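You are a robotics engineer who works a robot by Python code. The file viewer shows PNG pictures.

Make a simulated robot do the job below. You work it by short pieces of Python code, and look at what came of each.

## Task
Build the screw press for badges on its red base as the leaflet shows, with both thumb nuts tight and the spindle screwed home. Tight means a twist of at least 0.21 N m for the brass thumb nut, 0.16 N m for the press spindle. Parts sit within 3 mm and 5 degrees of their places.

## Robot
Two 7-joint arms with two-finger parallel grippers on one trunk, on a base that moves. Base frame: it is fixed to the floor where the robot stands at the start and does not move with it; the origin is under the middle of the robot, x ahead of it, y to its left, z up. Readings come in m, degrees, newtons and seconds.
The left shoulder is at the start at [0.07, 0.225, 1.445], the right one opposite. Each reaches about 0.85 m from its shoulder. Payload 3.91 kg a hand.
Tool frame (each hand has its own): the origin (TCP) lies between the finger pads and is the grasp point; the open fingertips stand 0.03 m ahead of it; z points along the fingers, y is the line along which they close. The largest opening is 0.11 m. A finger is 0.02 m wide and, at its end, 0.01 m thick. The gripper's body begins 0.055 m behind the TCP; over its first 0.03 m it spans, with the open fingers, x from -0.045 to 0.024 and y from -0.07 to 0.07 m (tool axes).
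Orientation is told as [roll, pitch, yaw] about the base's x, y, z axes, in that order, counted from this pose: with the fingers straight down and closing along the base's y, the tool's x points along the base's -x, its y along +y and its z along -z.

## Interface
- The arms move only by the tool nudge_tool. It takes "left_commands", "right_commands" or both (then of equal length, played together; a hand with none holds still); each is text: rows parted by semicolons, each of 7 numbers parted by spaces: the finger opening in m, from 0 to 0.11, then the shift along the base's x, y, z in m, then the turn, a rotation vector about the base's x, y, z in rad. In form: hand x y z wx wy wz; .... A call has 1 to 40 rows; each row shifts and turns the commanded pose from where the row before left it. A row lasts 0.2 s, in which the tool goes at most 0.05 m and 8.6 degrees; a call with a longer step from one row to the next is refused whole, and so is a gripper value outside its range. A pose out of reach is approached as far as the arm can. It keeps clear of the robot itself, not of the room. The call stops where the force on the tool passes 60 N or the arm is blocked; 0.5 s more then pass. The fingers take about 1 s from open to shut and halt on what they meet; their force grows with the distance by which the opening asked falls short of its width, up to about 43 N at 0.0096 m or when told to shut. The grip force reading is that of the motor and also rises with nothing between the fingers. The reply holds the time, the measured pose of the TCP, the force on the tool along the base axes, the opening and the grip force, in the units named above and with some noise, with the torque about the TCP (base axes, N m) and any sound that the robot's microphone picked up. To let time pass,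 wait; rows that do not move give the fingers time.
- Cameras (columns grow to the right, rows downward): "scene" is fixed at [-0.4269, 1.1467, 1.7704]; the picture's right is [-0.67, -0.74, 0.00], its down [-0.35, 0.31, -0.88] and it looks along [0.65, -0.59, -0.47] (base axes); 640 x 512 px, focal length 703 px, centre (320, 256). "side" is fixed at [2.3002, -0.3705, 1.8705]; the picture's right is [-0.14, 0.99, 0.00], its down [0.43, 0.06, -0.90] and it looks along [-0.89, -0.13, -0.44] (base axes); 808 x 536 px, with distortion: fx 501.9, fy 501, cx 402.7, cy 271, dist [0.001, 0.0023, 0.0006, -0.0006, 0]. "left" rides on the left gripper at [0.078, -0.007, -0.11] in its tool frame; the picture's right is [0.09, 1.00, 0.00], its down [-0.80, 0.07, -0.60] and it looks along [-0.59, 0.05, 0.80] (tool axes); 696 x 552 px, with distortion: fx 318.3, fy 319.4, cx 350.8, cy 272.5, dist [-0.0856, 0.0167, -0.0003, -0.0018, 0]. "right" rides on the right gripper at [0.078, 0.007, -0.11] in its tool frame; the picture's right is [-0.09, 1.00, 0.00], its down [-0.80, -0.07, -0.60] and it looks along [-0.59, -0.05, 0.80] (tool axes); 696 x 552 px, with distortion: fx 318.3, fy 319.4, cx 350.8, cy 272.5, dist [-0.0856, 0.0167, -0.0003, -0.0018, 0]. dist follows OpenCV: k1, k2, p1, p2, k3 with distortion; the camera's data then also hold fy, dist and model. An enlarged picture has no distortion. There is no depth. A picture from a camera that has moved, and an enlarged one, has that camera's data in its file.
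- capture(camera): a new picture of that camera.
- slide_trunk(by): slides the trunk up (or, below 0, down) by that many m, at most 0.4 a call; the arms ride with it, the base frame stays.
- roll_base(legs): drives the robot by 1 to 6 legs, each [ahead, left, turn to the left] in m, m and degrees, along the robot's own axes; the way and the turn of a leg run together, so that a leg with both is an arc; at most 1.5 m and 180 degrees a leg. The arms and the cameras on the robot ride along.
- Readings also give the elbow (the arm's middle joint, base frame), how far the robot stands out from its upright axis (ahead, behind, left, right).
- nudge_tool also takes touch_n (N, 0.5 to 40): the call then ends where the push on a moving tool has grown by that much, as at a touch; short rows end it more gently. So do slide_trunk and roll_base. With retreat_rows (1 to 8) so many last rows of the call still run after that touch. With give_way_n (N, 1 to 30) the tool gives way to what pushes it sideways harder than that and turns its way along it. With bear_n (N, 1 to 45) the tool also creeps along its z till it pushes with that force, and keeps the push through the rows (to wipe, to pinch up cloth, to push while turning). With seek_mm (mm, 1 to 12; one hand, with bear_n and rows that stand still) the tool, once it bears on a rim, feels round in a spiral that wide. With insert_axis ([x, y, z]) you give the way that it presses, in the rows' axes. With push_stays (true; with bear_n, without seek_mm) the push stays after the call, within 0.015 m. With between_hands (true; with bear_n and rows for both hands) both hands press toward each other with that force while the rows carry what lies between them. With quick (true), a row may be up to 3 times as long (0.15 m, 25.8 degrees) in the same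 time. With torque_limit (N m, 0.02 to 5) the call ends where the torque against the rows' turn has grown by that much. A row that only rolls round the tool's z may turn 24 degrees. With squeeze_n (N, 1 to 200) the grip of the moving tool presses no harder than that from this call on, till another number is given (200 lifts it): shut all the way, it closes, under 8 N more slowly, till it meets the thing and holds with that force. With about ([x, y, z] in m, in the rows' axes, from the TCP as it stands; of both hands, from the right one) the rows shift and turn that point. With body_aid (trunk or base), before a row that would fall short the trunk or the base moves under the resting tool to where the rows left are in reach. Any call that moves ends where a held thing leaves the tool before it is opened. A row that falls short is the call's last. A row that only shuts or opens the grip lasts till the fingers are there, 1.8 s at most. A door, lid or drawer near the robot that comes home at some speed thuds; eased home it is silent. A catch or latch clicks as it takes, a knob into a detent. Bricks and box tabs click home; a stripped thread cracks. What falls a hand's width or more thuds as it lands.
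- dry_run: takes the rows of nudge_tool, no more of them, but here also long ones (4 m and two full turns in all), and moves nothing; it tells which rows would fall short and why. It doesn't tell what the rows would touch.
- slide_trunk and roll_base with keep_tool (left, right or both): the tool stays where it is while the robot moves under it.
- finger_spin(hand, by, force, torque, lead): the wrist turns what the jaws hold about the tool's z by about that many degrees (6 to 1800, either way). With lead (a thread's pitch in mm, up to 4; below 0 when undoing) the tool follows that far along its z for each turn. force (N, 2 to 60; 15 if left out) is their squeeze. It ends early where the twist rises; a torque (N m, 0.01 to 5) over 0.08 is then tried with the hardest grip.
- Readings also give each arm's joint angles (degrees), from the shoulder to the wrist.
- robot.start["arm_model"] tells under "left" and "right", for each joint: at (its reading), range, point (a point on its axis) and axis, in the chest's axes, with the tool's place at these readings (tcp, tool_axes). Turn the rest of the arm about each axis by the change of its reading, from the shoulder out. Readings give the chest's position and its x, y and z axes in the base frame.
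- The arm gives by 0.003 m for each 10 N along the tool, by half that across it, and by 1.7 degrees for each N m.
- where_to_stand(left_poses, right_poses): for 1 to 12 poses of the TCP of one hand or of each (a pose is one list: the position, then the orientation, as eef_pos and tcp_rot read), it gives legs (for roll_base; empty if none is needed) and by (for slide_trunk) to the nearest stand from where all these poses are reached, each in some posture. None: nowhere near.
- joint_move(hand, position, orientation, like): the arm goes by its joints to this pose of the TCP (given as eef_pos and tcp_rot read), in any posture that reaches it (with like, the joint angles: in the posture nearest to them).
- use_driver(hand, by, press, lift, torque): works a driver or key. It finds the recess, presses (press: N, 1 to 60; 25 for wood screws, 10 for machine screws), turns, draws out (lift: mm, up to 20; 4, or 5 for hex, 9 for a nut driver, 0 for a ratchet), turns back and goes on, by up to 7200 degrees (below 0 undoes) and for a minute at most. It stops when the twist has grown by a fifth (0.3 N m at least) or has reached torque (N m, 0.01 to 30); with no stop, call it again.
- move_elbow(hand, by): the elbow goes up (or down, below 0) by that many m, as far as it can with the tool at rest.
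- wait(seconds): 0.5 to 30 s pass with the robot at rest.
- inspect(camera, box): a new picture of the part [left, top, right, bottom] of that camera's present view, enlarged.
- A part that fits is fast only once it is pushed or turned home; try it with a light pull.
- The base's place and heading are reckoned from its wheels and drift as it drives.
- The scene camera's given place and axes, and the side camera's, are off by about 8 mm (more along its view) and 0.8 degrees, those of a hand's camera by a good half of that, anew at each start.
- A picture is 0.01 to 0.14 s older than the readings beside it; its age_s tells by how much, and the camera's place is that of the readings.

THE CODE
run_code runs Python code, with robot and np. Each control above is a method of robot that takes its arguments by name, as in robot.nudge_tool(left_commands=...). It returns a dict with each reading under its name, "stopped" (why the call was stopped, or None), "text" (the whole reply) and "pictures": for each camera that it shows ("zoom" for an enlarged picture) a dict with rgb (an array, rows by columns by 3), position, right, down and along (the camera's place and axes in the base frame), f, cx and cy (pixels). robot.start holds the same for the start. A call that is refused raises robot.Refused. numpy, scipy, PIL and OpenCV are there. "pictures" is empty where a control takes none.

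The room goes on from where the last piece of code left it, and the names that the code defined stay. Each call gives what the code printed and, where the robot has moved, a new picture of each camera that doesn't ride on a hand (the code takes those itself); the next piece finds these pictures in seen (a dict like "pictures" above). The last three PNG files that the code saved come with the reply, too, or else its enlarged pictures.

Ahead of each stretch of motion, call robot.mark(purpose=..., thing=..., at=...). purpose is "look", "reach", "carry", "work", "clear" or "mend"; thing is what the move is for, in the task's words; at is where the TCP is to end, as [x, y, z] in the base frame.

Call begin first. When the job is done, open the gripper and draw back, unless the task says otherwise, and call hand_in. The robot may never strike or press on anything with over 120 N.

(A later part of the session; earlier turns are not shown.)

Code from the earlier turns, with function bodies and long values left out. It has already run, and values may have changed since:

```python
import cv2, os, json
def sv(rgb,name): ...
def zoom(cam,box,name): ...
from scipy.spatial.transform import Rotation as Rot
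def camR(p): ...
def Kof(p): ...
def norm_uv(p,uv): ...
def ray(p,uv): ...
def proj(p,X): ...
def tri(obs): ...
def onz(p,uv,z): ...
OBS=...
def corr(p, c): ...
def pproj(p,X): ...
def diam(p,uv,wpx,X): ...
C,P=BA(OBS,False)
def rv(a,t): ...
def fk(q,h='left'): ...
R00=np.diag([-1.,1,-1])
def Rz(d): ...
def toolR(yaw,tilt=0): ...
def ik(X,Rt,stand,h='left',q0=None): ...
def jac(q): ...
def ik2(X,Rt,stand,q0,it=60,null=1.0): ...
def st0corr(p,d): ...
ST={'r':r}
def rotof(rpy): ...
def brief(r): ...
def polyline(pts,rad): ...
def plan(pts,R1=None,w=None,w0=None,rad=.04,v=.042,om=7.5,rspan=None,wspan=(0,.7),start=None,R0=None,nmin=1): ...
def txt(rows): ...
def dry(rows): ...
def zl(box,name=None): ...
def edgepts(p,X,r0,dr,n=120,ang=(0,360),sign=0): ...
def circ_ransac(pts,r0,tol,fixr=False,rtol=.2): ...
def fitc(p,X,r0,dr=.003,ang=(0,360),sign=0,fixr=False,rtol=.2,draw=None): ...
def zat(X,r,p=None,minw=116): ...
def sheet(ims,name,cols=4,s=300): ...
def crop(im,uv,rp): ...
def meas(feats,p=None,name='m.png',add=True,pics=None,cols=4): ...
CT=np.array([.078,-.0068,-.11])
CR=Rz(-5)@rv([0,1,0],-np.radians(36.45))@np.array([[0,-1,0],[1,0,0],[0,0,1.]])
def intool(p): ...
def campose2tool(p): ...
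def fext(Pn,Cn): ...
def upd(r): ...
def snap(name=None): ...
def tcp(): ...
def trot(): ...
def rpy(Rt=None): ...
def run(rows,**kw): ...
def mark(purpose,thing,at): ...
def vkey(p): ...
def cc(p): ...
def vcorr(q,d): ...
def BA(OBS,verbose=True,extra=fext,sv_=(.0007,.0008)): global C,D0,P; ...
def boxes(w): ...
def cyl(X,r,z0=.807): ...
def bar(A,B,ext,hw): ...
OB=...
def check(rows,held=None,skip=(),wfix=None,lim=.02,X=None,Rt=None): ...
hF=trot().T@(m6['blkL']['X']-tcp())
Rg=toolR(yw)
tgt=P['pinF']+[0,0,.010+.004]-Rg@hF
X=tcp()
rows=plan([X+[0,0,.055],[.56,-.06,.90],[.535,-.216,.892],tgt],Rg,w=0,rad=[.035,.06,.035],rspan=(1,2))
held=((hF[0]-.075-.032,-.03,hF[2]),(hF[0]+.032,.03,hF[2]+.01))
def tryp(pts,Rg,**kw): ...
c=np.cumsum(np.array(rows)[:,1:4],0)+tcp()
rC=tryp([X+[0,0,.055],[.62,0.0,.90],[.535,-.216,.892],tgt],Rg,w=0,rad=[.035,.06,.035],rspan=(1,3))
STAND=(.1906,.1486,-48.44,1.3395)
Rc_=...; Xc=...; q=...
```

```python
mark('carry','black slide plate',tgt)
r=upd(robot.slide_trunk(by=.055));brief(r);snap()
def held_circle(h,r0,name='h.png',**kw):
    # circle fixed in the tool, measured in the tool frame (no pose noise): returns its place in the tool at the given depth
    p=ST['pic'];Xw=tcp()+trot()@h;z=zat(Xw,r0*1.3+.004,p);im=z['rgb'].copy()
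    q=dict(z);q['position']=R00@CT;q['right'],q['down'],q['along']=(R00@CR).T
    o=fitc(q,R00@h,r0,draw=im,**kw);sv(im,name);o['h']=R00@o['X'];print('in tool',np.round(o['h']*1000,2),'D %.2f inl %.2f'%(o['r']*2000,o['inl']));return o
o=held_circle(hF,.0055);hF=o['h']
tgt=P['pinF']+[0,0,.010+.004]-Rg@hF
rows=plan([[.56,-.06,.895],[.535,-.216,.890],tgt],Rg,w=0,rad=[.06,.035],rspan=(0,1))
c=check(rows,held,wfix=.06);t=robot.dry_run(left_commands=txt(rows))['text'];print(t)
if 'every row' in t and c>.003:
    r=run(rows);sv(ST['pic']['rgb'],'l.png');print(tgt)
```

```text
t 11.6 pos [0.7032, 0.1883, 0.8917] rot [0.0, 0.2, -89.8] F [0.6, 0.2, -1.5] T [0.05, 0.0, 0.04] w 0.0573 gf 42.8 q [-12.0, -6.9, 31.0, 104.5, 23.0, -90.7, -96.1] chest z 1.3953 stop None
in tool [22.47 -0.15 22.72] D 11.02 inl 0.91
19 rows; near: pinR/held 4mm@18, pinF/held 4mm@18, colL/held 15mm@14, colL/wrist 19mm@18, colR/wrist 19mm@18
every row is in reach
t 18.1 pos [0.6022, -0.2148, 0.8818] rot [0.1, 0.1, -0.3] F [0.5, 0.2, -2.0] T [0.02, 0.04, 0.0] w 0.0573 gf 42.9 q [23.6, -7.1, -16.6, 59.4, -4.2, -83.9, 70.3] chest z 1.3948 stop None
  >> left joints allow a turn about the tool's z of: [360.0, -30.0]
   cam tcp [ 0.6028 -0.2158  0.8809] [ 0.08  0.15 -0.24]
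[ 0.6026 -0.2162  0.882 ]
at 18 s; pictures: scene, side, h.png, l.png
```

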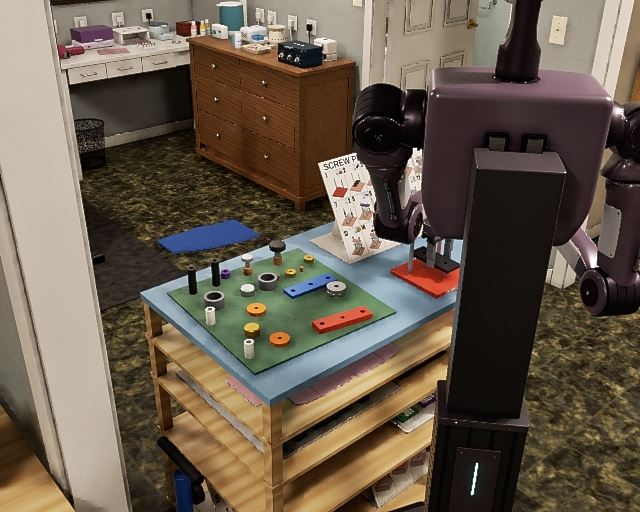

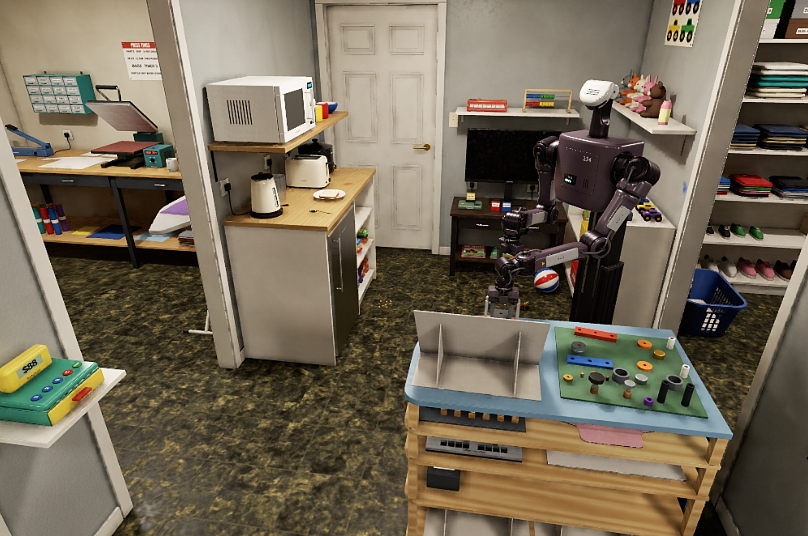

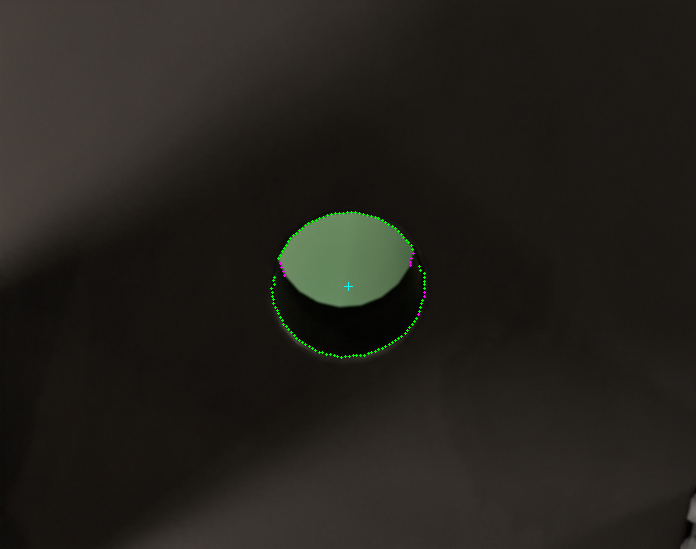

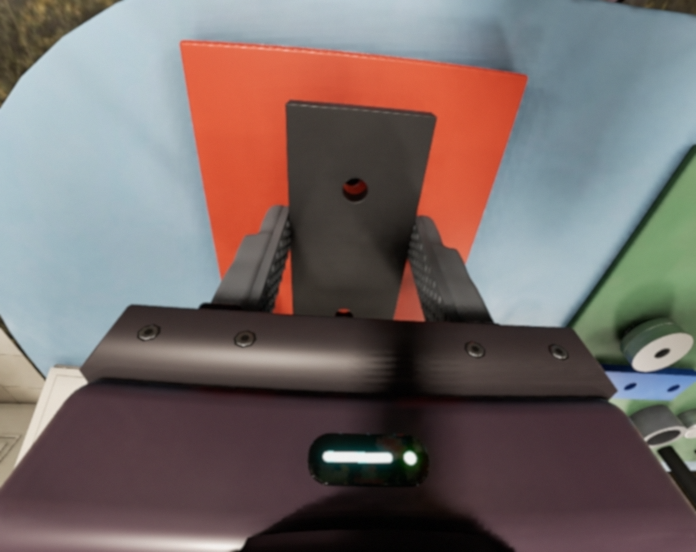

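```python
def over(p,circs,name,gain=1.,pts=()):
    im=np.clip((p['rgb']/255.)**(1/gain)*255,0,255).astype(np.uint8).copy();th=np.linspace(0,2*np.pi,48,endpoint=False)
    for X,r,col in circs:
        for u in pproj(cc(p),np.array(X)+r*np.c_[np.cos(th),np.sin(th),0*th]): cv2.circle(im,(int(round(u[0])),int(round(u[1]))),1,col,-1)
    for X in pts:
        u=pproj(cc(p),X)[0];cv2.drawMarker(im,(int(round(u[0])),int(round(u[1]))),(0,255,255),0,10)
    sv(im,name);return im
Xh=tcp()+trot()@hF;print(Xh,P['pinF'])
z=zat(Xh,.008);over(z,[(P['pinF'],.0035,(0,255,0)),(P['pinF']-[0,0,.0015],.005,(0,255,255)),(Xh,.0055,(255,0,255))],'z1.png',1.5)
c1=zl([150,10,266,102]);c2=zl([450,30,566,122]);
sheet([over(c1,[],'t.png'),over(c2,[],'t.png',pts=[P['baseNL']])],'z2.png',2,696)
s3=zoom('scene',[380,222,486,307],'z3.png');s3['cam']='scene';s3['st0']=True
```

```text
[ 0.5803 -0.2158  0.8582] [ 0.5801 -0.2164  0.8453]
at 18 s; pictures: t.png, z2.png, z3.png
```

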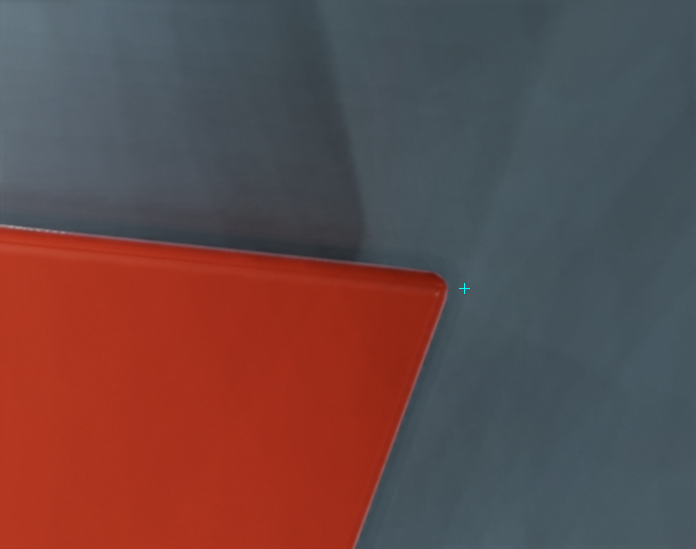

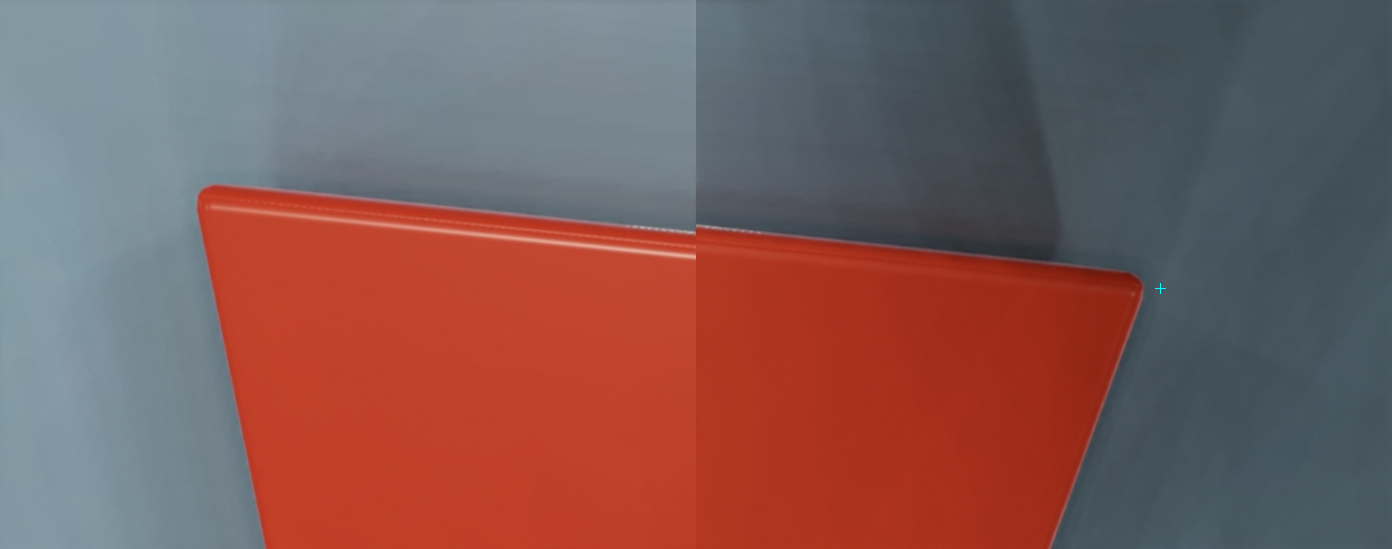

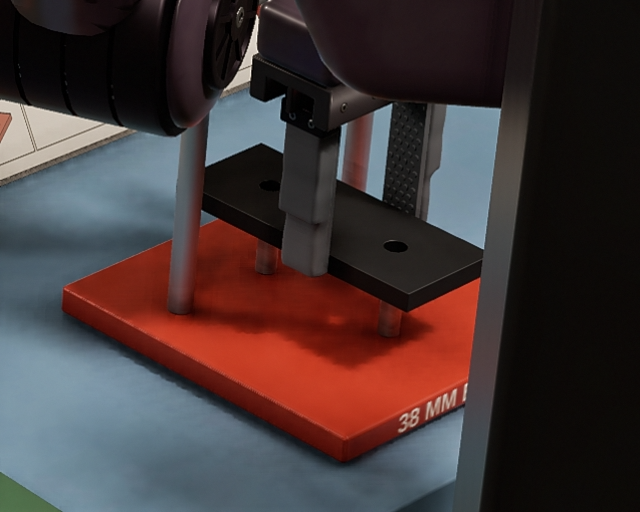

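```python
over(z,[(P['pinF'],.0035,(0,255,0)),(P['pinF']-[0,0,.0015],.005,(0,255,255)),(Xh,.0055,(255,0,255))],'z1.png',1.5)
zb=.8138
A=onz(cc(c1),(207,207),zb);B=onz(cc(c2),(437,294),zb);print(A,B,(A+B)/2,np.degrees(np.arctan2(*(B-A)[[0,1]])))
for uv in [(395,246),(269,186)]: print('hole by scene',onz(cc(s3),uv,Xh[2]))
```

```text
[ 0.5318 -0.2996  0.8138] [ 0.5325 -0.1342  0.8138] [ 0.5321 -0.2169  0.8138] 0.2508475050588096
hole by scene [ 0.5825 -0.2174  0.8582]
hole by scene [ 0.6572 -0.2161  0.8582]
at 18 s; pictures: z1.png
```

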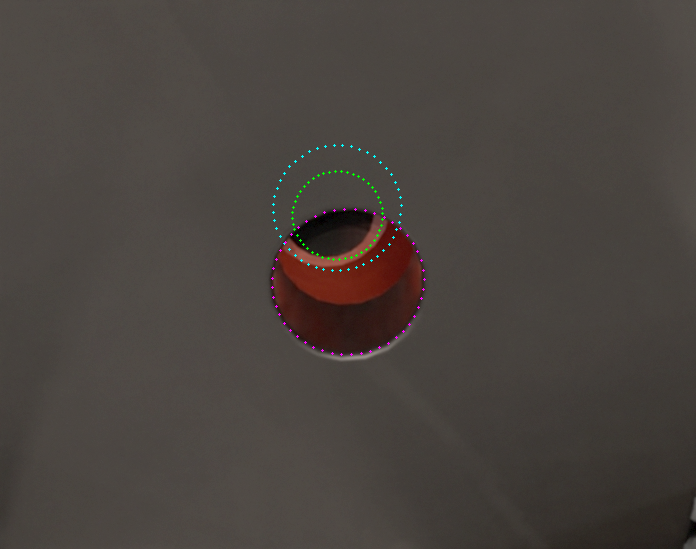

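```python
o=held_circle(hF-[.0747,0,0],.0055,fixr=True,ang=(110,250),dr=.002);hR=o['h']
pf=np.array([.5798,-.2171,.8453]);yb=-.25
d=trot()@(hR-hF);yp=np.degrees(np.arctan2(d[1],d[0]));print('plate yaw',yp,'tilt',rpy())
```

```text
in tool [-52.5    0.04  22.72] D 11.00 inl 0.72
plate yaw -0.09439794248657943 tilt [ 0.084   0.1516 -0.2386]
at 18 s; pictures: h.png
```

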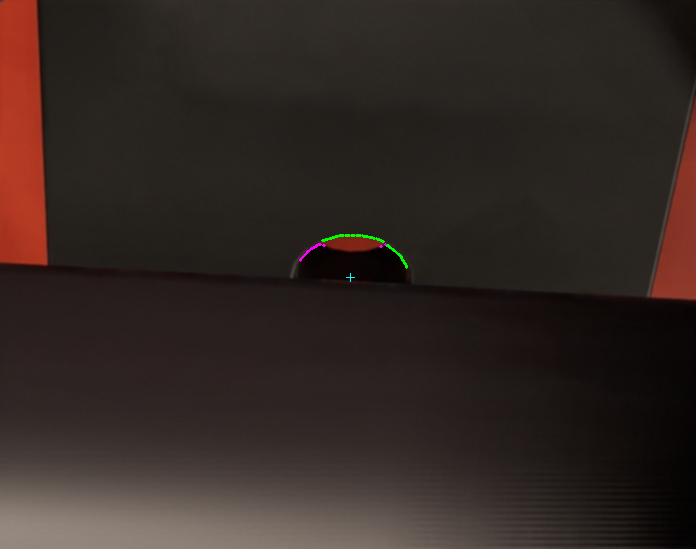

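```python
def down(dxy,dz,touch=7,first=.0012,dyaw=0,w=0,step=.005,**kw):
    rows=[[w,dxy[0],dxy[1],-first,0,0,np.radians(dyaw)]];rem=dz-first;n=int(np.ceil(rem/step))
    rows+=[[w,0,0,-rem/n,0,0,0]]*n
    return run(rows,touch_n=touch,**kw)
mark('carry','black slide plate',tcp()+[-.0005,-.0013,-.0344])
r=down((pf-Xh)[:2],.0355,dyaw=-.12);sv(ST['pic']['rgb'],'l.png')
print('plate bottom',(tcp()+trot()@hF)[2]-.01)
```

```text
t 20.2 pos [0.5992, -0.2159, 0.8463] rot [-0.1, 0.0, -0.5] F [1.0, -2.8, -0.1] T [-0.02, -0.02, -0.07] w 0.0573 gf 43.0 q [25.6, -7.5, -17.1, 50.9, -3.4, -77.2, 69.9] chest z 1.3948 stop None
  >> left joints allow a turn about the tool's z of: [360.0, -20.0]
   cam tcp [ 0.6012 -0.2163  0.8468] [-0.09 -0.12 -0.3 ]
plate bottom 0.813990308470545
at 20 s; pictures: scene, side, l.png
```

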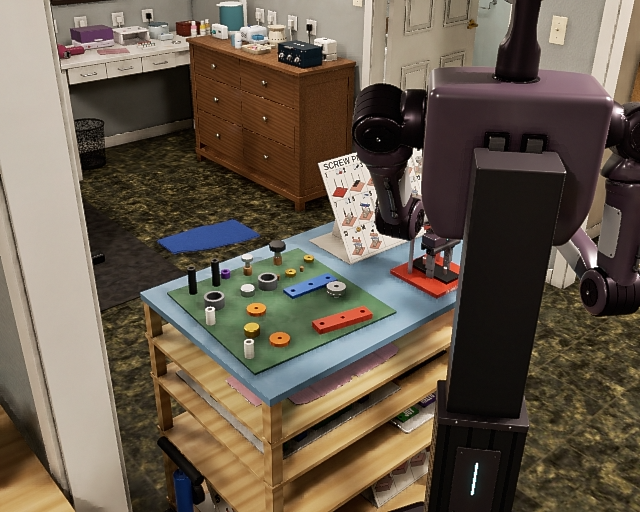

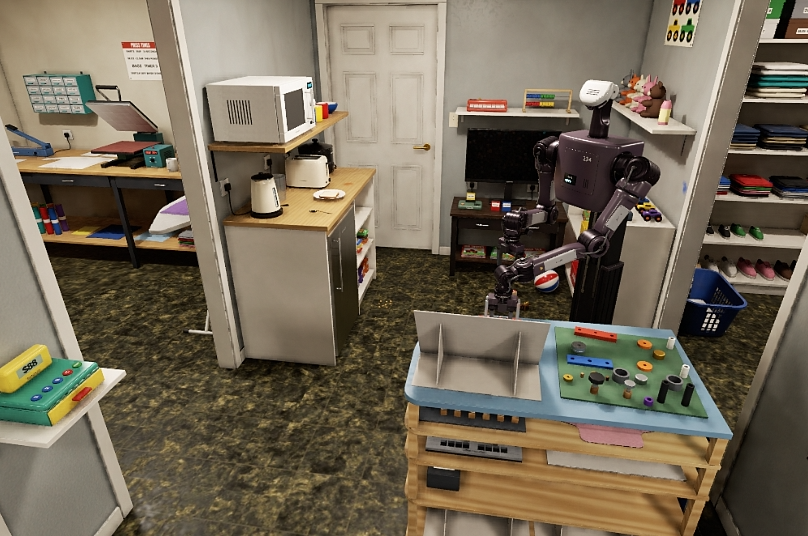

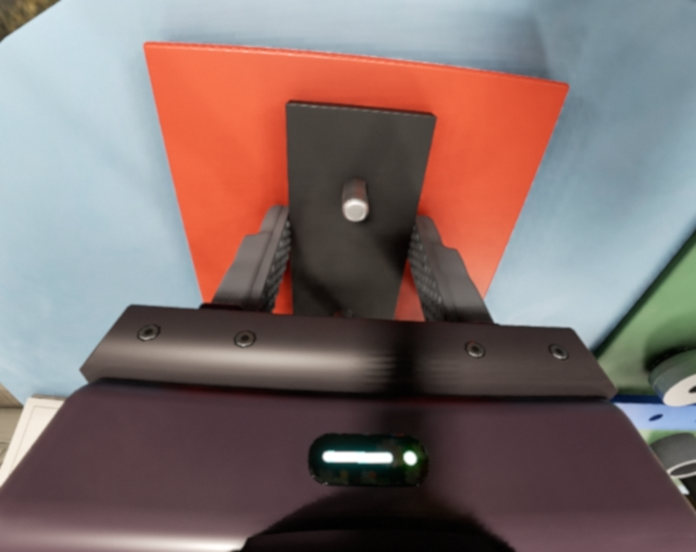

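```python
c3=zl([110,5,226,97]);c4=zl([500,45,616,137]);c5=zat(P['pinF'],.01)
o=fitc(c5,P['pinF']+[-.001,0,0],.0035,dr=.0012,draw=None);print(o)
ims=[over(c3,[],'t.png'),over(c4,[],'t.png'),over(c5,[(o['X'],o['r'],(0,255,0))],'t.png')]
sheet(ims[:2],'z2.png',2,696);sv(ims[2],'z1.png')
s3=zoom('scene',[380,222,486,307],'z3.png')
```

```text
{'X': array([ 0.5786, -0.2166,  0.8453]), 'r': np.float64(0.00422592267383529), 'uv': (np.float64(344.332880176405), np.float64(262.37137288583983)), 'inl': np.float64(0.45), 'n': 120}
at 20 s; pictures: z2.png, z1.png, z3.png
```

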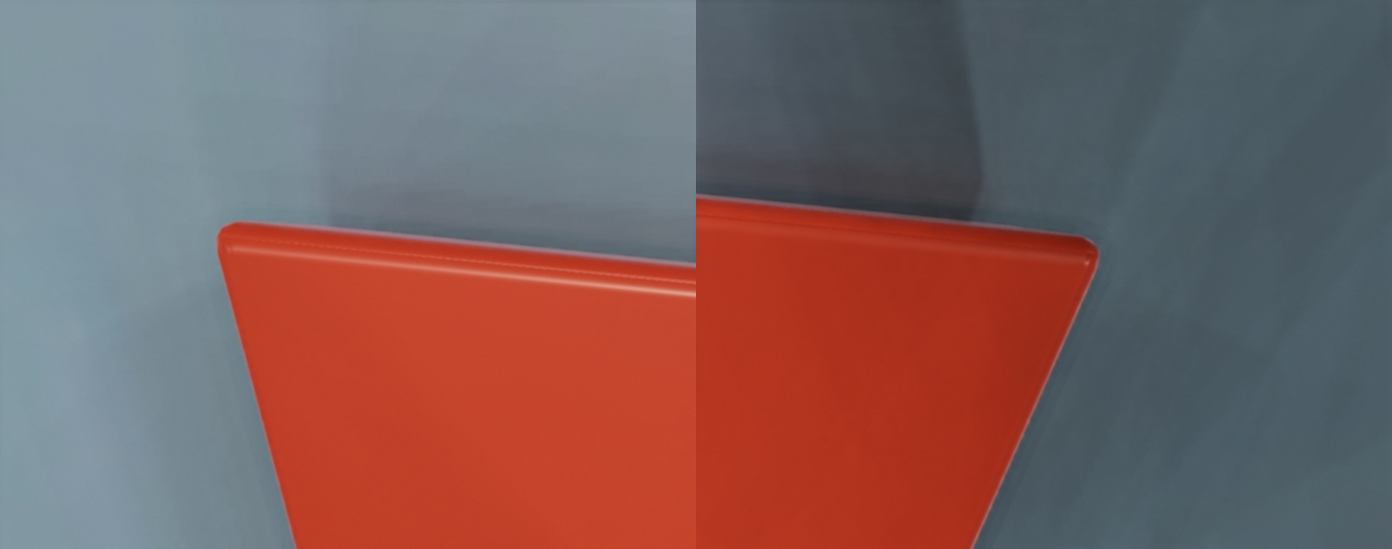

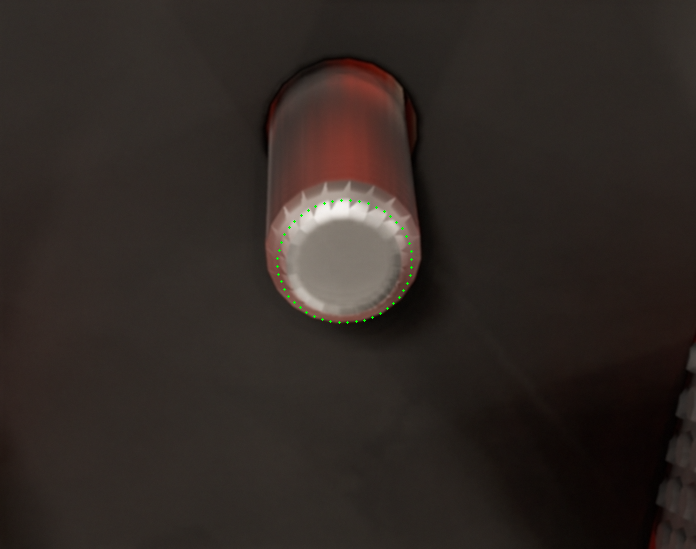

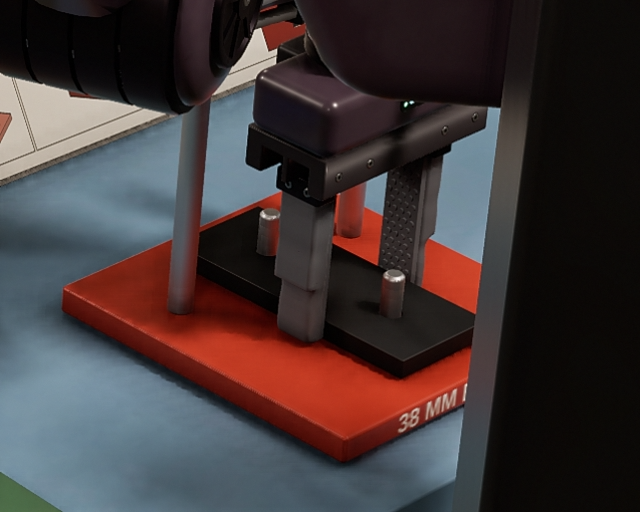

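```python
OBS['cNR']=[(c1,(207,207)),(c3,(231,247))];OBS['cNL']=[(c2,(437,294)),(c4,(391,263))];P['cNR']=A;P['cNL']=B
OBS['pinF'].append((c5,(345,264)))
for n in ('baseNL','baseFL','baseFR'): OBS.pop(n,None)
def gext(Pn,Cn):
    u=Pn['pinR']-Pn['pinF'];v=Pn['colL']-Pn['colR'];w=Pn['cNL']-Pn['cNR'];vn=v/np.linalg.norm(v)
    g=np.r_[((Pn['colL']+Pn['colR'])/2-Pn['pinR'])[:2],u[2],v[2],w[2],u@vn,np.linalg.norm(u)-np.linalg.norm(Pn['blkL']-Pn['blkR']),np.cross(vn,w)[2],((Pn['cNL']+Pn['cNR'])/2-Pn['pinF'])@vn]/.00015
    return np.r_[fext(Pn,Cn),g]
BA(OBS,['pinF','pinR','colL','colR','cNL','cNR','or1','or2'],gext)
ZP=.8398
def gogo(rows,held=None,skip=(),wfix=None,minc=.002,**kw):
    c=check(rows,held,skip,wfix);t=robot.dry_run(left_commands=txt(rows))['text'];print(t)
    if 'every row' in t and c>=minc: return run(rows,**kw)
    print('NOT RUN')
OB['slide']=bar(P['pinF']*[1,1,0]+[0,0,.8238],P['pinR']*[1,1,0]+[0,0,.8238],.032,.03)
X=tcp();t1_=np.r_[P['or1'][:2],ZP]
rows=plan([X+[-.004,0,.045],[.545,-.13,.89],[.62,.12,.89],t1_+[0,0,.045],t1_],toolR(-60),w=.064,w0=.074,rad=[.025,.05,.06,.035],rspan=(1,3),wspan=(.3,.8))
check(rows);dry(rows)
```

```text
left [-1.02  0.82  4.01] [-0.204  0.258  0.44 ] sd [0.35 0.34 0.53] [0.09 0.09 0.06] cost 28.1
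view [0.7016 0.2658 1.1307] [ 0.18  0.03 -0.44] [ 0.01 -0.01 -0.04]
view [0.7017 0.2659 1.0261] [0.35 0.44 0.11] [ 0.01 -0.    0.02]
view [0.6976 0.2651 0.9489] [-0.69  0.15 -0.22] [0.   0.01 0.02]
view [0.7294 0.012  1.1354] [-0.28 -0.73  0.23] [-0.01 -0.01 -0.  ]
view [ 0.5229 -0.2225  0.9566] [ 0.8  -0.19  0.14] [-0.   -0.01 -0.02]
view [ 0.5251 -0.2224  0.9911] [-0.36  0.28  0.06] [0.   0.   0.02]
or1 [0.6345 0.3074 0.8158] [0.7 0.6 0.8] [[0.0, -0.0], [-0.0, -0.1], [-0.0, -0.1], [0.2, -0.1], [-0.2, 0.1]]
or2 [0.7755 0.2737 0.816 ] [0.5 0.5 0.8] [[0.1, -0.3], [-0.2, 0.2], [0.1, 0.1], [-0.1, -0.1], [-0.1, -0.1]]
colL [ 0.6548 -0.1596  0.9704] [0.5 0.5 0.7] [[0.3, -0.3], [-0.2, 0.1], [0.1, 0.0], [0.0, -0.4]]
colR [ 0.6543 -0.2746  0.9704] [0.6 0.6 0.7] [[0.1, -0.3], [0.6, 0.1], [0.1, 0.1]]
pinF [ 0.5798 -0.2167  0.845 ] [0.6 0.5 0.8] [[-0.2, -0.0], [0.3, -0.3], [0.1, 0.5], [0.1, -0.0], [-0.0, 0.1]]
pinR [ 0.6545 -0.2171  0.845 ] [0.5 0.5 0.8] [[-0.1, 0.4], [-0.1, 0.6]]
cNR [ 0.5315 -0.2998  0.8126] [0.6 1.7 3.2] [[-0.0, 0.1], [0.0, -0.2]]
cNL [ 0.5323 -0.1333  0.8126] [0.5 1.8 3.2] [[0.1, -0.2], [-0.0, 0.2]]
17 rows; near: slide/tip 6mm@0, or1/tip 8mm@16, gold/tip 12mm@16, pinF/tip 14mm@2, gold/finger 15mm@16, colL/wrist 17mm@0, colR/wrist 17mm@0
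left hand would fall short: row 13, 14 (row 13: the arm would meet the robot's body; short by 0.018 m and 0.0 degrees; another posture of the arm reaches the last pose; with body_aid the robot looks for a place from which the rows are in reach)
at 20 s; pictures: scene, side
```

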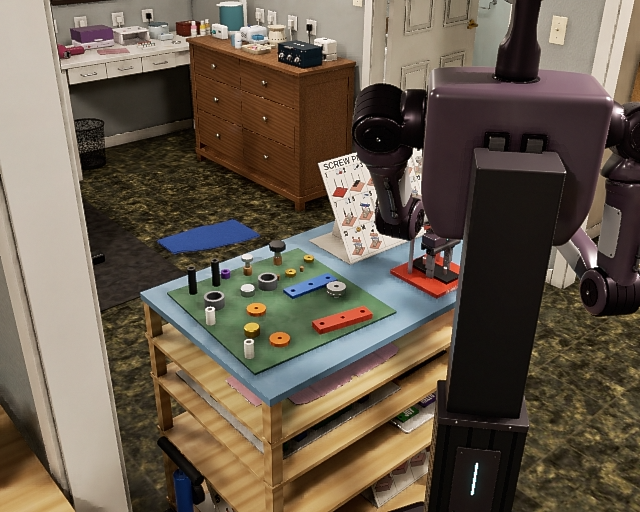

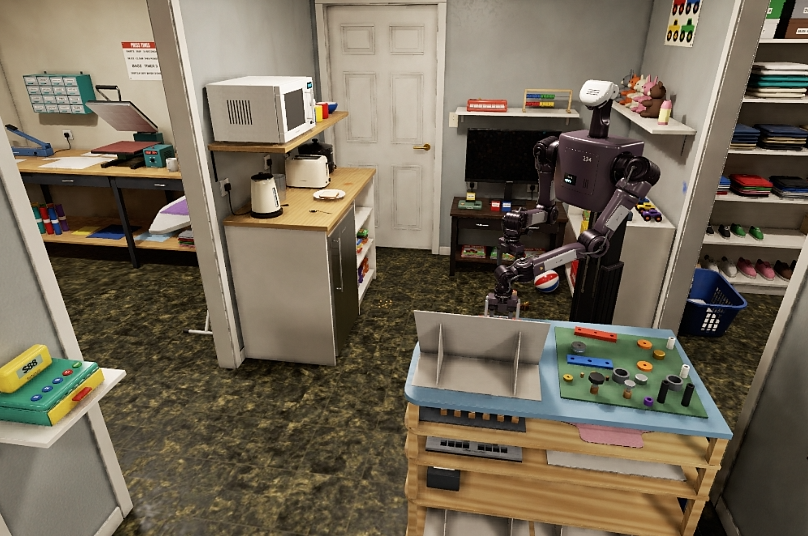

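```python
def endpose(rows,X=None,Rt=None):
    X=tcp() if X is None else np.array(X);Rt=trot() if Rt is None else Rt
    for r in rows: X=X+np.array(r[1:4]);Rt=Rot.from_rotvec(r[4:7]).as_matrix()@Rt
    return X,Rt
def coarse(rows,k=2):
    out=[]
    for i in range(0,len(rows),k):
        g=np.array(rows[i:i+k]);out.append([g[-1,0],*g[:,1:].sum(0)])
    return out
def dtext(rows): 
    t=robot.dry_run(left_commands=txt(rows))['text'];return t[:170]
rearH=P['pinR']+[0,0,.003+.033]
for yw in (-30,-60,-90):
  for via in ([.62,.12,.89],[.69,.15,.89]):
    rows=plan([X+[-.004,0,.045],[.545,-.13,.89],via,t1_+[0,0,.04],t1_],toolR(yw),w=.064,w0=.074,rad=[.025,.05,.06,.035],rspan=(1,3),wspan=(.3,.8))
    Xe,Re=endpose(rows)
    r2=plan([Xe+[0,0,.04],[.59,-.165,.885],rearH],toolR(-128),w=0,w0=0,rad=[.03,.04],rspan=(1,2),start=Xe,R0=Re)
    print(yw,via,len(rows),len(r2),dtext(rows+r2))
```

```text
-30 [0.62, 0.12, 0.89] 17 18 every row is in reach
-30 [0.69, 0.15, 0.89] 17 18 every row is in reach
-60 [0.62, 0.12, 0.89] 17 16 every row is in reach
-60 [0.69, 0.15, 0.89] 17 16 every row is in reach
-90 [0.62, 0.12, 0.89] 20 16 every row is in reach
-90 [0.69, 0.15, 0.89] 20 16 every row is in reach
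at 20 s; pictures: scene, side
```

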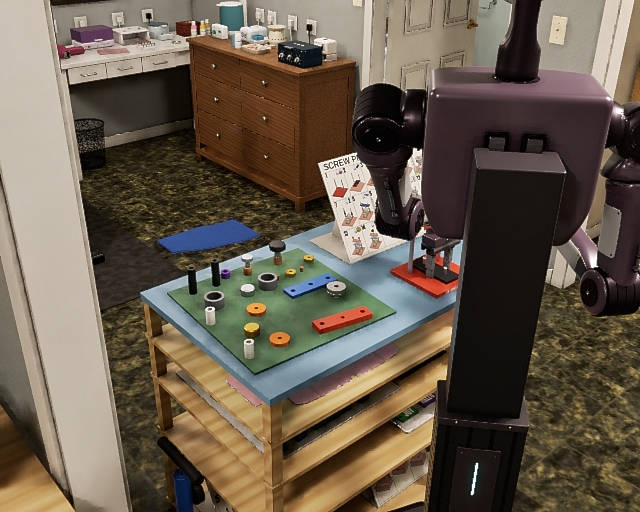

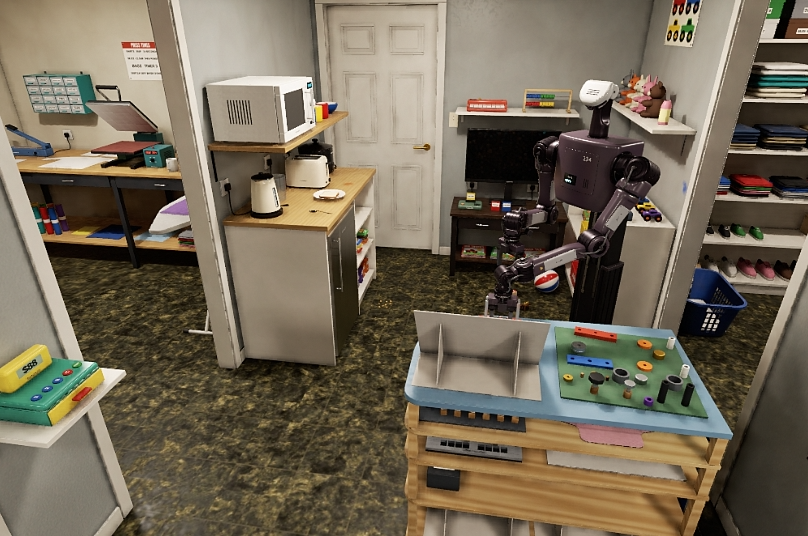

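```python
X=tcp();e=[.565,-.165,.89]
rows=[[.074,0,0,0,0,0,0]]+plan([X+[-.006,0,.043],e],toolR(-12),w=.074,w0=.074,rad=.025,rspan=(1,2))
mark('clear','black slide plate',e)
r=gogo(rows);sv(ST['pic']['rgb'],'l.png')
```

```text
6 rows; near: slide/tip 6mm@0, pinF/tip 13mm@4, colL/wrist 16mm@0, colR/wrist 17mm@0
every row is in reach
t 22.0 pos [0.5646, -0.165, 0.891] rot [0.6, 0.4, -11.9] F [0.0, 0.3, 0.1] T [-0.04, -0.03, 0.0] w 0.0739 gf 0.0 q [11.3, -3.7, -18.5, 77.5, -8.5, -89.9, 64.0] chest z 1.3948 stop None
  >> left joints allow a turn about the tool's z of: [360.0, -110.0]
   cam tcp [ 0.5652 -0.1645  0.8905] [  0.69   0.33 -11.77]
at 22 s; pictures: scene, side, l.png
```

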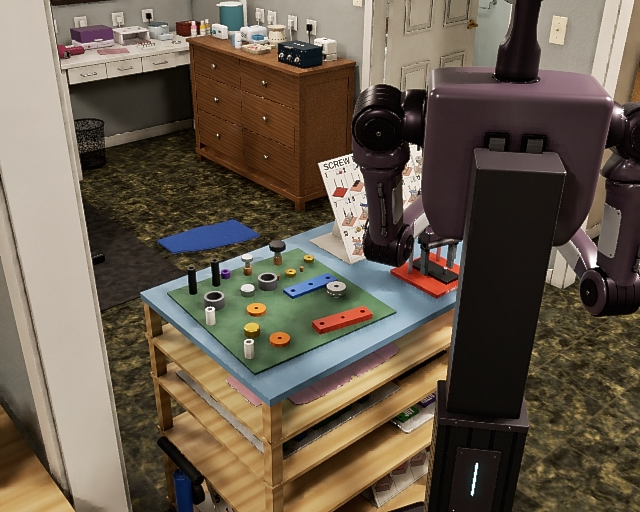

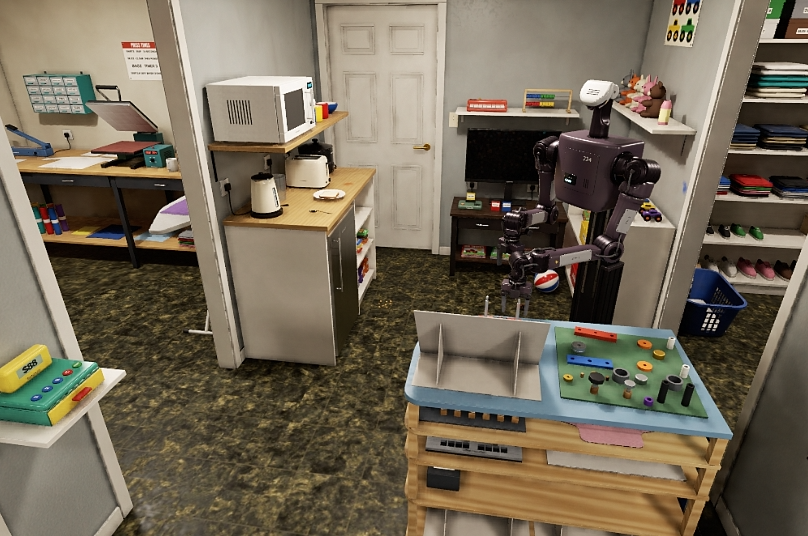

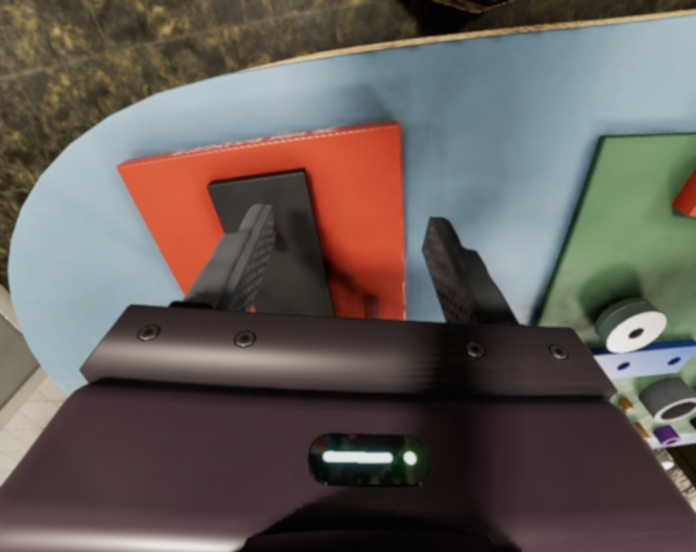

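```python
LOG=[]
def run(rows,**kw):
    X0,R0_=tcp(),trot();Xe,Re=endpose(rows)
    r=upd(robot.nudge_tool(left_commands=txt(rows),**kw));ST['w']=rows[-1][0];brief(r);snap()
    print('   cam tcp',tcp(),np.round(rpy(),2),'err mm',np.round((tcp()-Xe)*1000,1),'read-cam',np.round((np.array(r['left_eef_pos'])-tcp())*1000,1))
    LOG.append(dict(X0=X0,Xe=Xe,X=tcp(),R0=R0_,Re=Re,R=trot(),read=np.array(r['left_eef_pos']),stop=r['stopped']));return r
rows=plan([[.565,-.11,.89],[.69,.15,.89],t1_+[0,0,.04],t1_],toolR(-60),w=.064,rad=[.03,.06,.035],rspan=(0,3),wspan=(.2,.7))
mark('reach','orange disc',t1_)
r=gogo(rows);sv(ST['pic']['rgb'],'l.png')
if r: m=meas([('or1',.024),('gold',.017,dict(dr=.0012)),('wh1',.011)],add=False)
```

```text
15 rows; near: or1/tip 8mm@14, gold/tip 12mm@14, gold/finger 15mm@14, pinF/tip 17mm@0
every row is in reach
t 26.5 pos [0.6335, 0.3066, 0.8391] rot [-0.5, 0.0, -59.8] F [0.0, -0.5, 0.6] T [-0.01, 0.01, 0.02] w 0.0641 gf 0.0 q [-23.8, -5.9, 56.0, 99.4, -63.5, -71.3, -3.8] chest z 1.394 stop None
  >> left joints allow a turn about the tool's z of: [250.0, -20.0]
   cam tcp [0.6333 0.3064 0.8389] [ -0.52  -0.12 -59.75] err mm [-1.2 -0.9 -0.9] read-cam [0.2 0.2 0.2]
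or1 [0.6336 0.3085 0.8158] d [-0.89  1.11] D 47.67 inl 0.97 n 120
gold [0.7017 0.339  0.8256] d [-0.63  1.15] D 34.33 inl 0.59 n 120
wh1 [0.6321 0.3969 0.8456] d [-0.81  0.92] D 21.82 inl 0.97 n 120
at 27 s; pictures: scene, side, l.png, m.png
```

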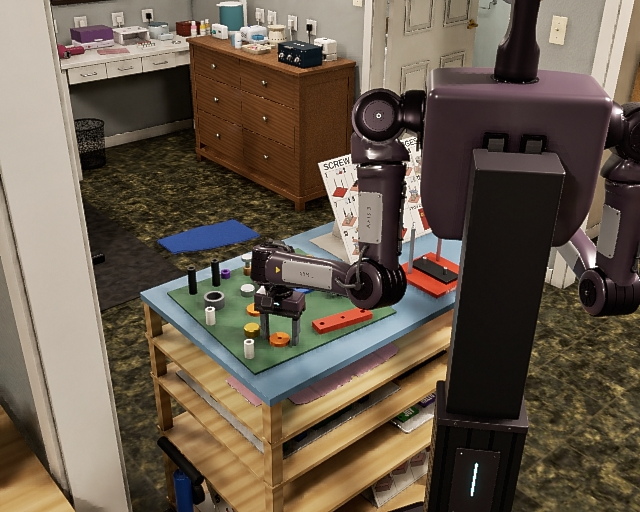

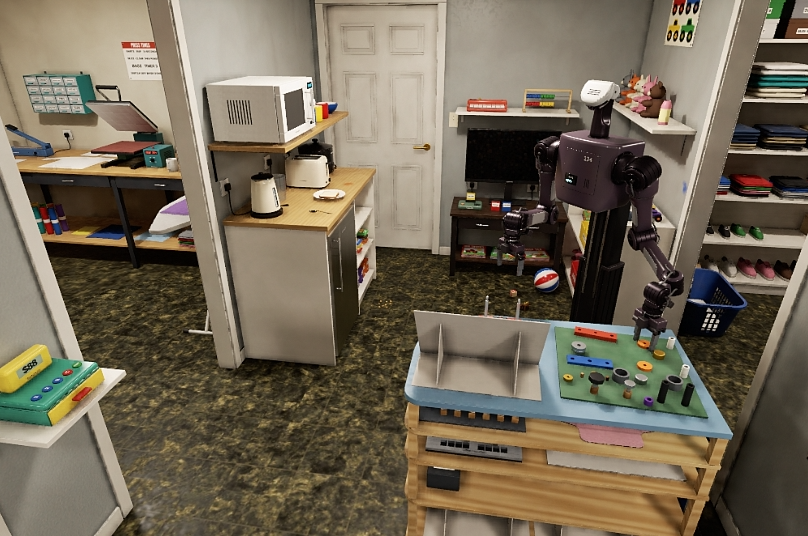

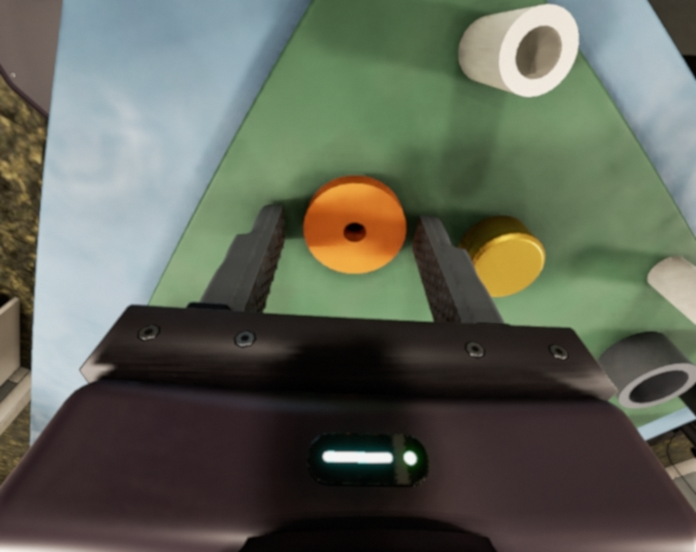

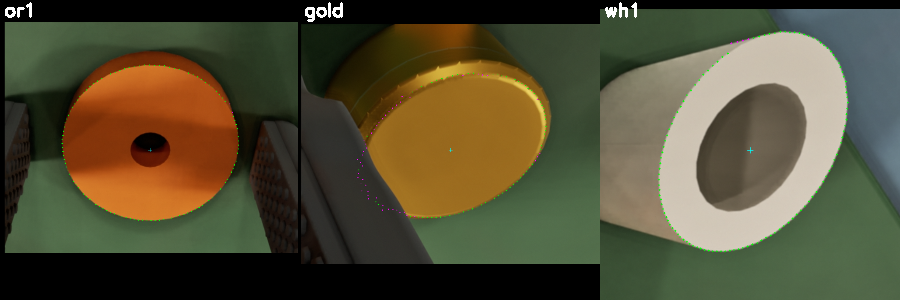

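```python
def grip(thing,**kw):
    mark('reach',thing,tcp());return run([[0,0,0,0,0,0,0]],**kw)
r=grip('orange disc')
h=trot().T@(P['or1']-tcp());h[1]=0
o=held_circle(h,.024);hD=o['h'];o2=held_circle(hD,.0055,dr=.001)
del OB['or1']
Rg=toolR(-126);tgt=P['pinR']+[0,0,.010+.0035]-Rg@hD;X=tcp()
held=((hD[0]-.022,-.022,hD[2]),(hD[0]+.022,.022,hD[2]+.01))
rows=plan([X+[.005,-.005,.042],[.65,.1,.885],[.575,-.155,.887],tgt],Rg,w=0,rad=[.03,.06,.045],rspan=(1,3))
check(rows,held,wfix=.048);dry(rows);print(tgt)
```

```text
t 28.0 pos [0.634, 0.3065, 0.8397] rot [-0.4, -0.1, -60.2] F [-0.4, 0.3, 3.8] T [-0.05, 0.09, 0.01] w 0.0464 gf 43.1 q [-24.0, -5.7, 55.7, 99.5, -63.4, -71.2, -3.9] chest z 1.394 stop None
  >> left joints allow a turn about the tool's z of: [250.0, -20.0]
   cam tcp [0.6348 0.3069 0.84  ] [ -0.32  -0.13 -60.11] err mm [1.4 0.5 1.1] read-cam [-0.8 -0.4 -0.3]
in tool [ 1.9  -0.07 24.21] D 47.92 inl 0.72
in tool [ 1.87 -0.13 24.21] D 10.88 inl 1.00
16 rows; near: colL/body 0mm@12, pinR/held 3mm@15, pinR/tip 6mm@14, colR/plug 10mm@15, colL/camera 12mm@15, colR/wrist 12mm@15, colL/wrist 12mm@15, colR/body 13mm@15, colL/held 15mm@13, pinF/held 19mm@13
every row is in reach
[ 0.6534 -0.2186  0.8827]
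at 28 s; pictures: scene, side, h.png
```

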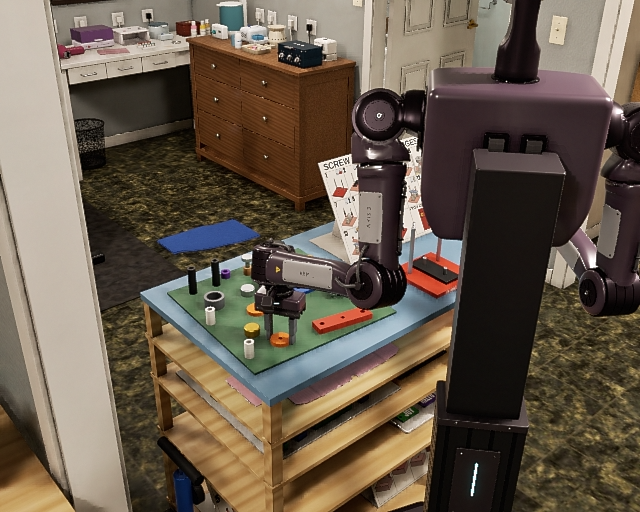

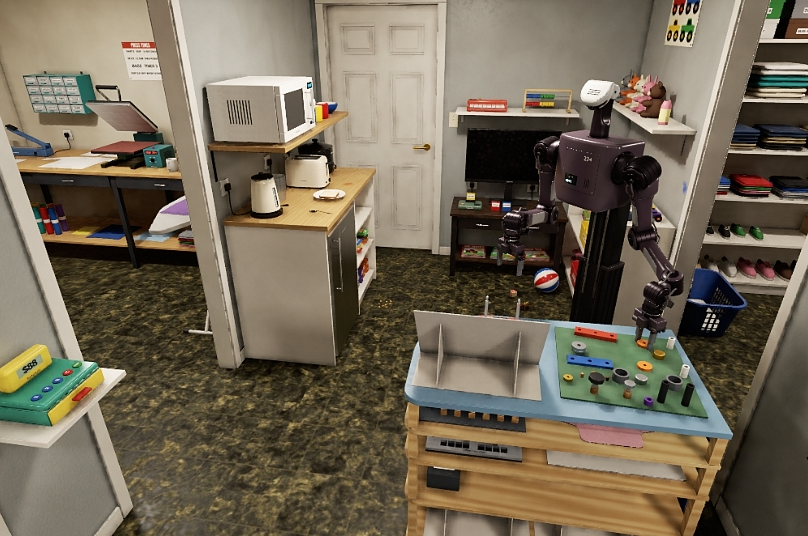

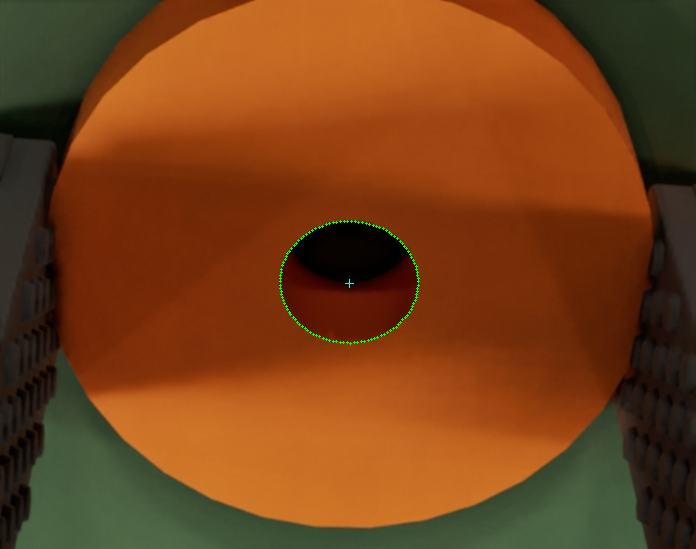

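```python
def clear_of(rows,held,names,wfix,X=None,Rt=None):
    X=tcp() if X is None else np.array(X);Rt=trot() if Rt is None else Rt;pts=np.vstack([OB[n] for n in names]);m=1
    B=np.array(boxes(wfix)[:8]+([held] if held else []))
    for r in rows:
        for k in range(3):
            X=X+np.array(r[1:4])/3;Rt=Rot.from_rotvec(np.array(r[4:7])/3).as_matrix()@Rt
            if np.hypot(*(X[:2]-P['pinR'][:2]))>.22: continue
            Y=((pts-X)@Rt)[None];m=min(m,np.linalg.norm(np.maximum(np.maximum(B[:,:1]-Y,Y-B[:,1:]),0),axis=2).min())
    return m
for yw in (-120,-126,-132):
  Rg=toolR(yw);tgt=P['pinR']+[0,0,.010+.0035]-Rg@hD
  for E in ([.555,-.15],[.555,-.17],[.545,-.16],[.565,-.18],[.56,-.195]):
    rows=plan([X+[.0,-.005,.042],E+[.887],tgt],Rg,w=0,rad=[.03,.05],rspan=(1,2),v=.036)
    print(yw,E,len(rows),round(clear_of(rows,held,['colL','colR'],.048)*1000,1))
```

```text
-120 [0.555, -0.15] 19 4.7
-120 [0.555, -0.17] 19 4.7
-120 [0.545, -0.16] 19 4.7
-120 [0.565, -0.18] 19 4.7
-120 [0.56, -0.195] 19 4.7
-126 [0.555, -0.15] 19 9.5
-126 [0.555, -0.17] 19 8.7
-126 [0.545, -0.16] 19 9.5
-126 [0.565, -0.18] 19 7.1
-126 [0.56, -0.195] 19 1.5
-132 [0.555, -0.15] 19 6.5
-132 [0.555, -0.17] 19 2.6
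-132 [0.545, -0.16] 19 3.6
-132 [0.565, -0.18] 19 1.4
-132 [0.56, -0.195] 19 0.0
at 28 s; pictures: none, as the robot has not moved
```

```python
Rg=toolR(-127);tgt=P['pinR']+[0,0,.010+.0035]-Rg@hD
rows=plan([X+[.0,-.005,.042],[.555,-.148,.887],tgt],Rg,w=0,rad=[.03,.05],rspan=(1,2),v=.036)
mark('carry','orange disc',tgt)
r=gogo(rows,held,wfix=.048)
def model_lines():
    # base model: silhouettes that the hand camera can use
    return None
p=ST['pic'];im=over(p,[(P[n]*[1,1,0]+[0,0,.8138],.006,(0,255,0)) for n in('colL','colR')]+[(P[n],.005,(0,255,255)) for n in('pinF','pinR')],'l.png')
s3=zoom('scene',[380,222,486,307],'z3.png');s3['cam']='scene';s3['st0']=True
```

```text
19 rows; near: pinR/held 3mm@18, pinR/tip 6mm@17, colR/plug 10mm@18, colL/camera 12mm@18, colR/body 12mm@17, colR/wrist 12mm@18, colL/wrist 12mm@18, colL/body 14mm@14, pinF/held 17mm@15, colL/held 19mm@17
every row is in reach
t 34.0 pos [0.6505, -0.2181, 0.8811] rot [0.1, 0.1, -127.0] F [-0.5, 0.9, -0.4] T [-0.01, 0.03, 0.01] w 0.0464 gf 42.9 q [59.5, 2.2, -69.3, 24.2, -66.7, -28.2, 21.7] chest z 1.3939 stop None
  >> left joints allow a turn about the tool's z of: [250.0, -260.0]
   cam tcp [ 0.6528 -0.2191  0.8816] [   0.1    -0.01 -126.96] err mm [-0.6 -0.5 -1.1] read-cam [-2.3  1.  -0.5]
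at 34 s; pictures: scene, side, l.png, z3.png
```

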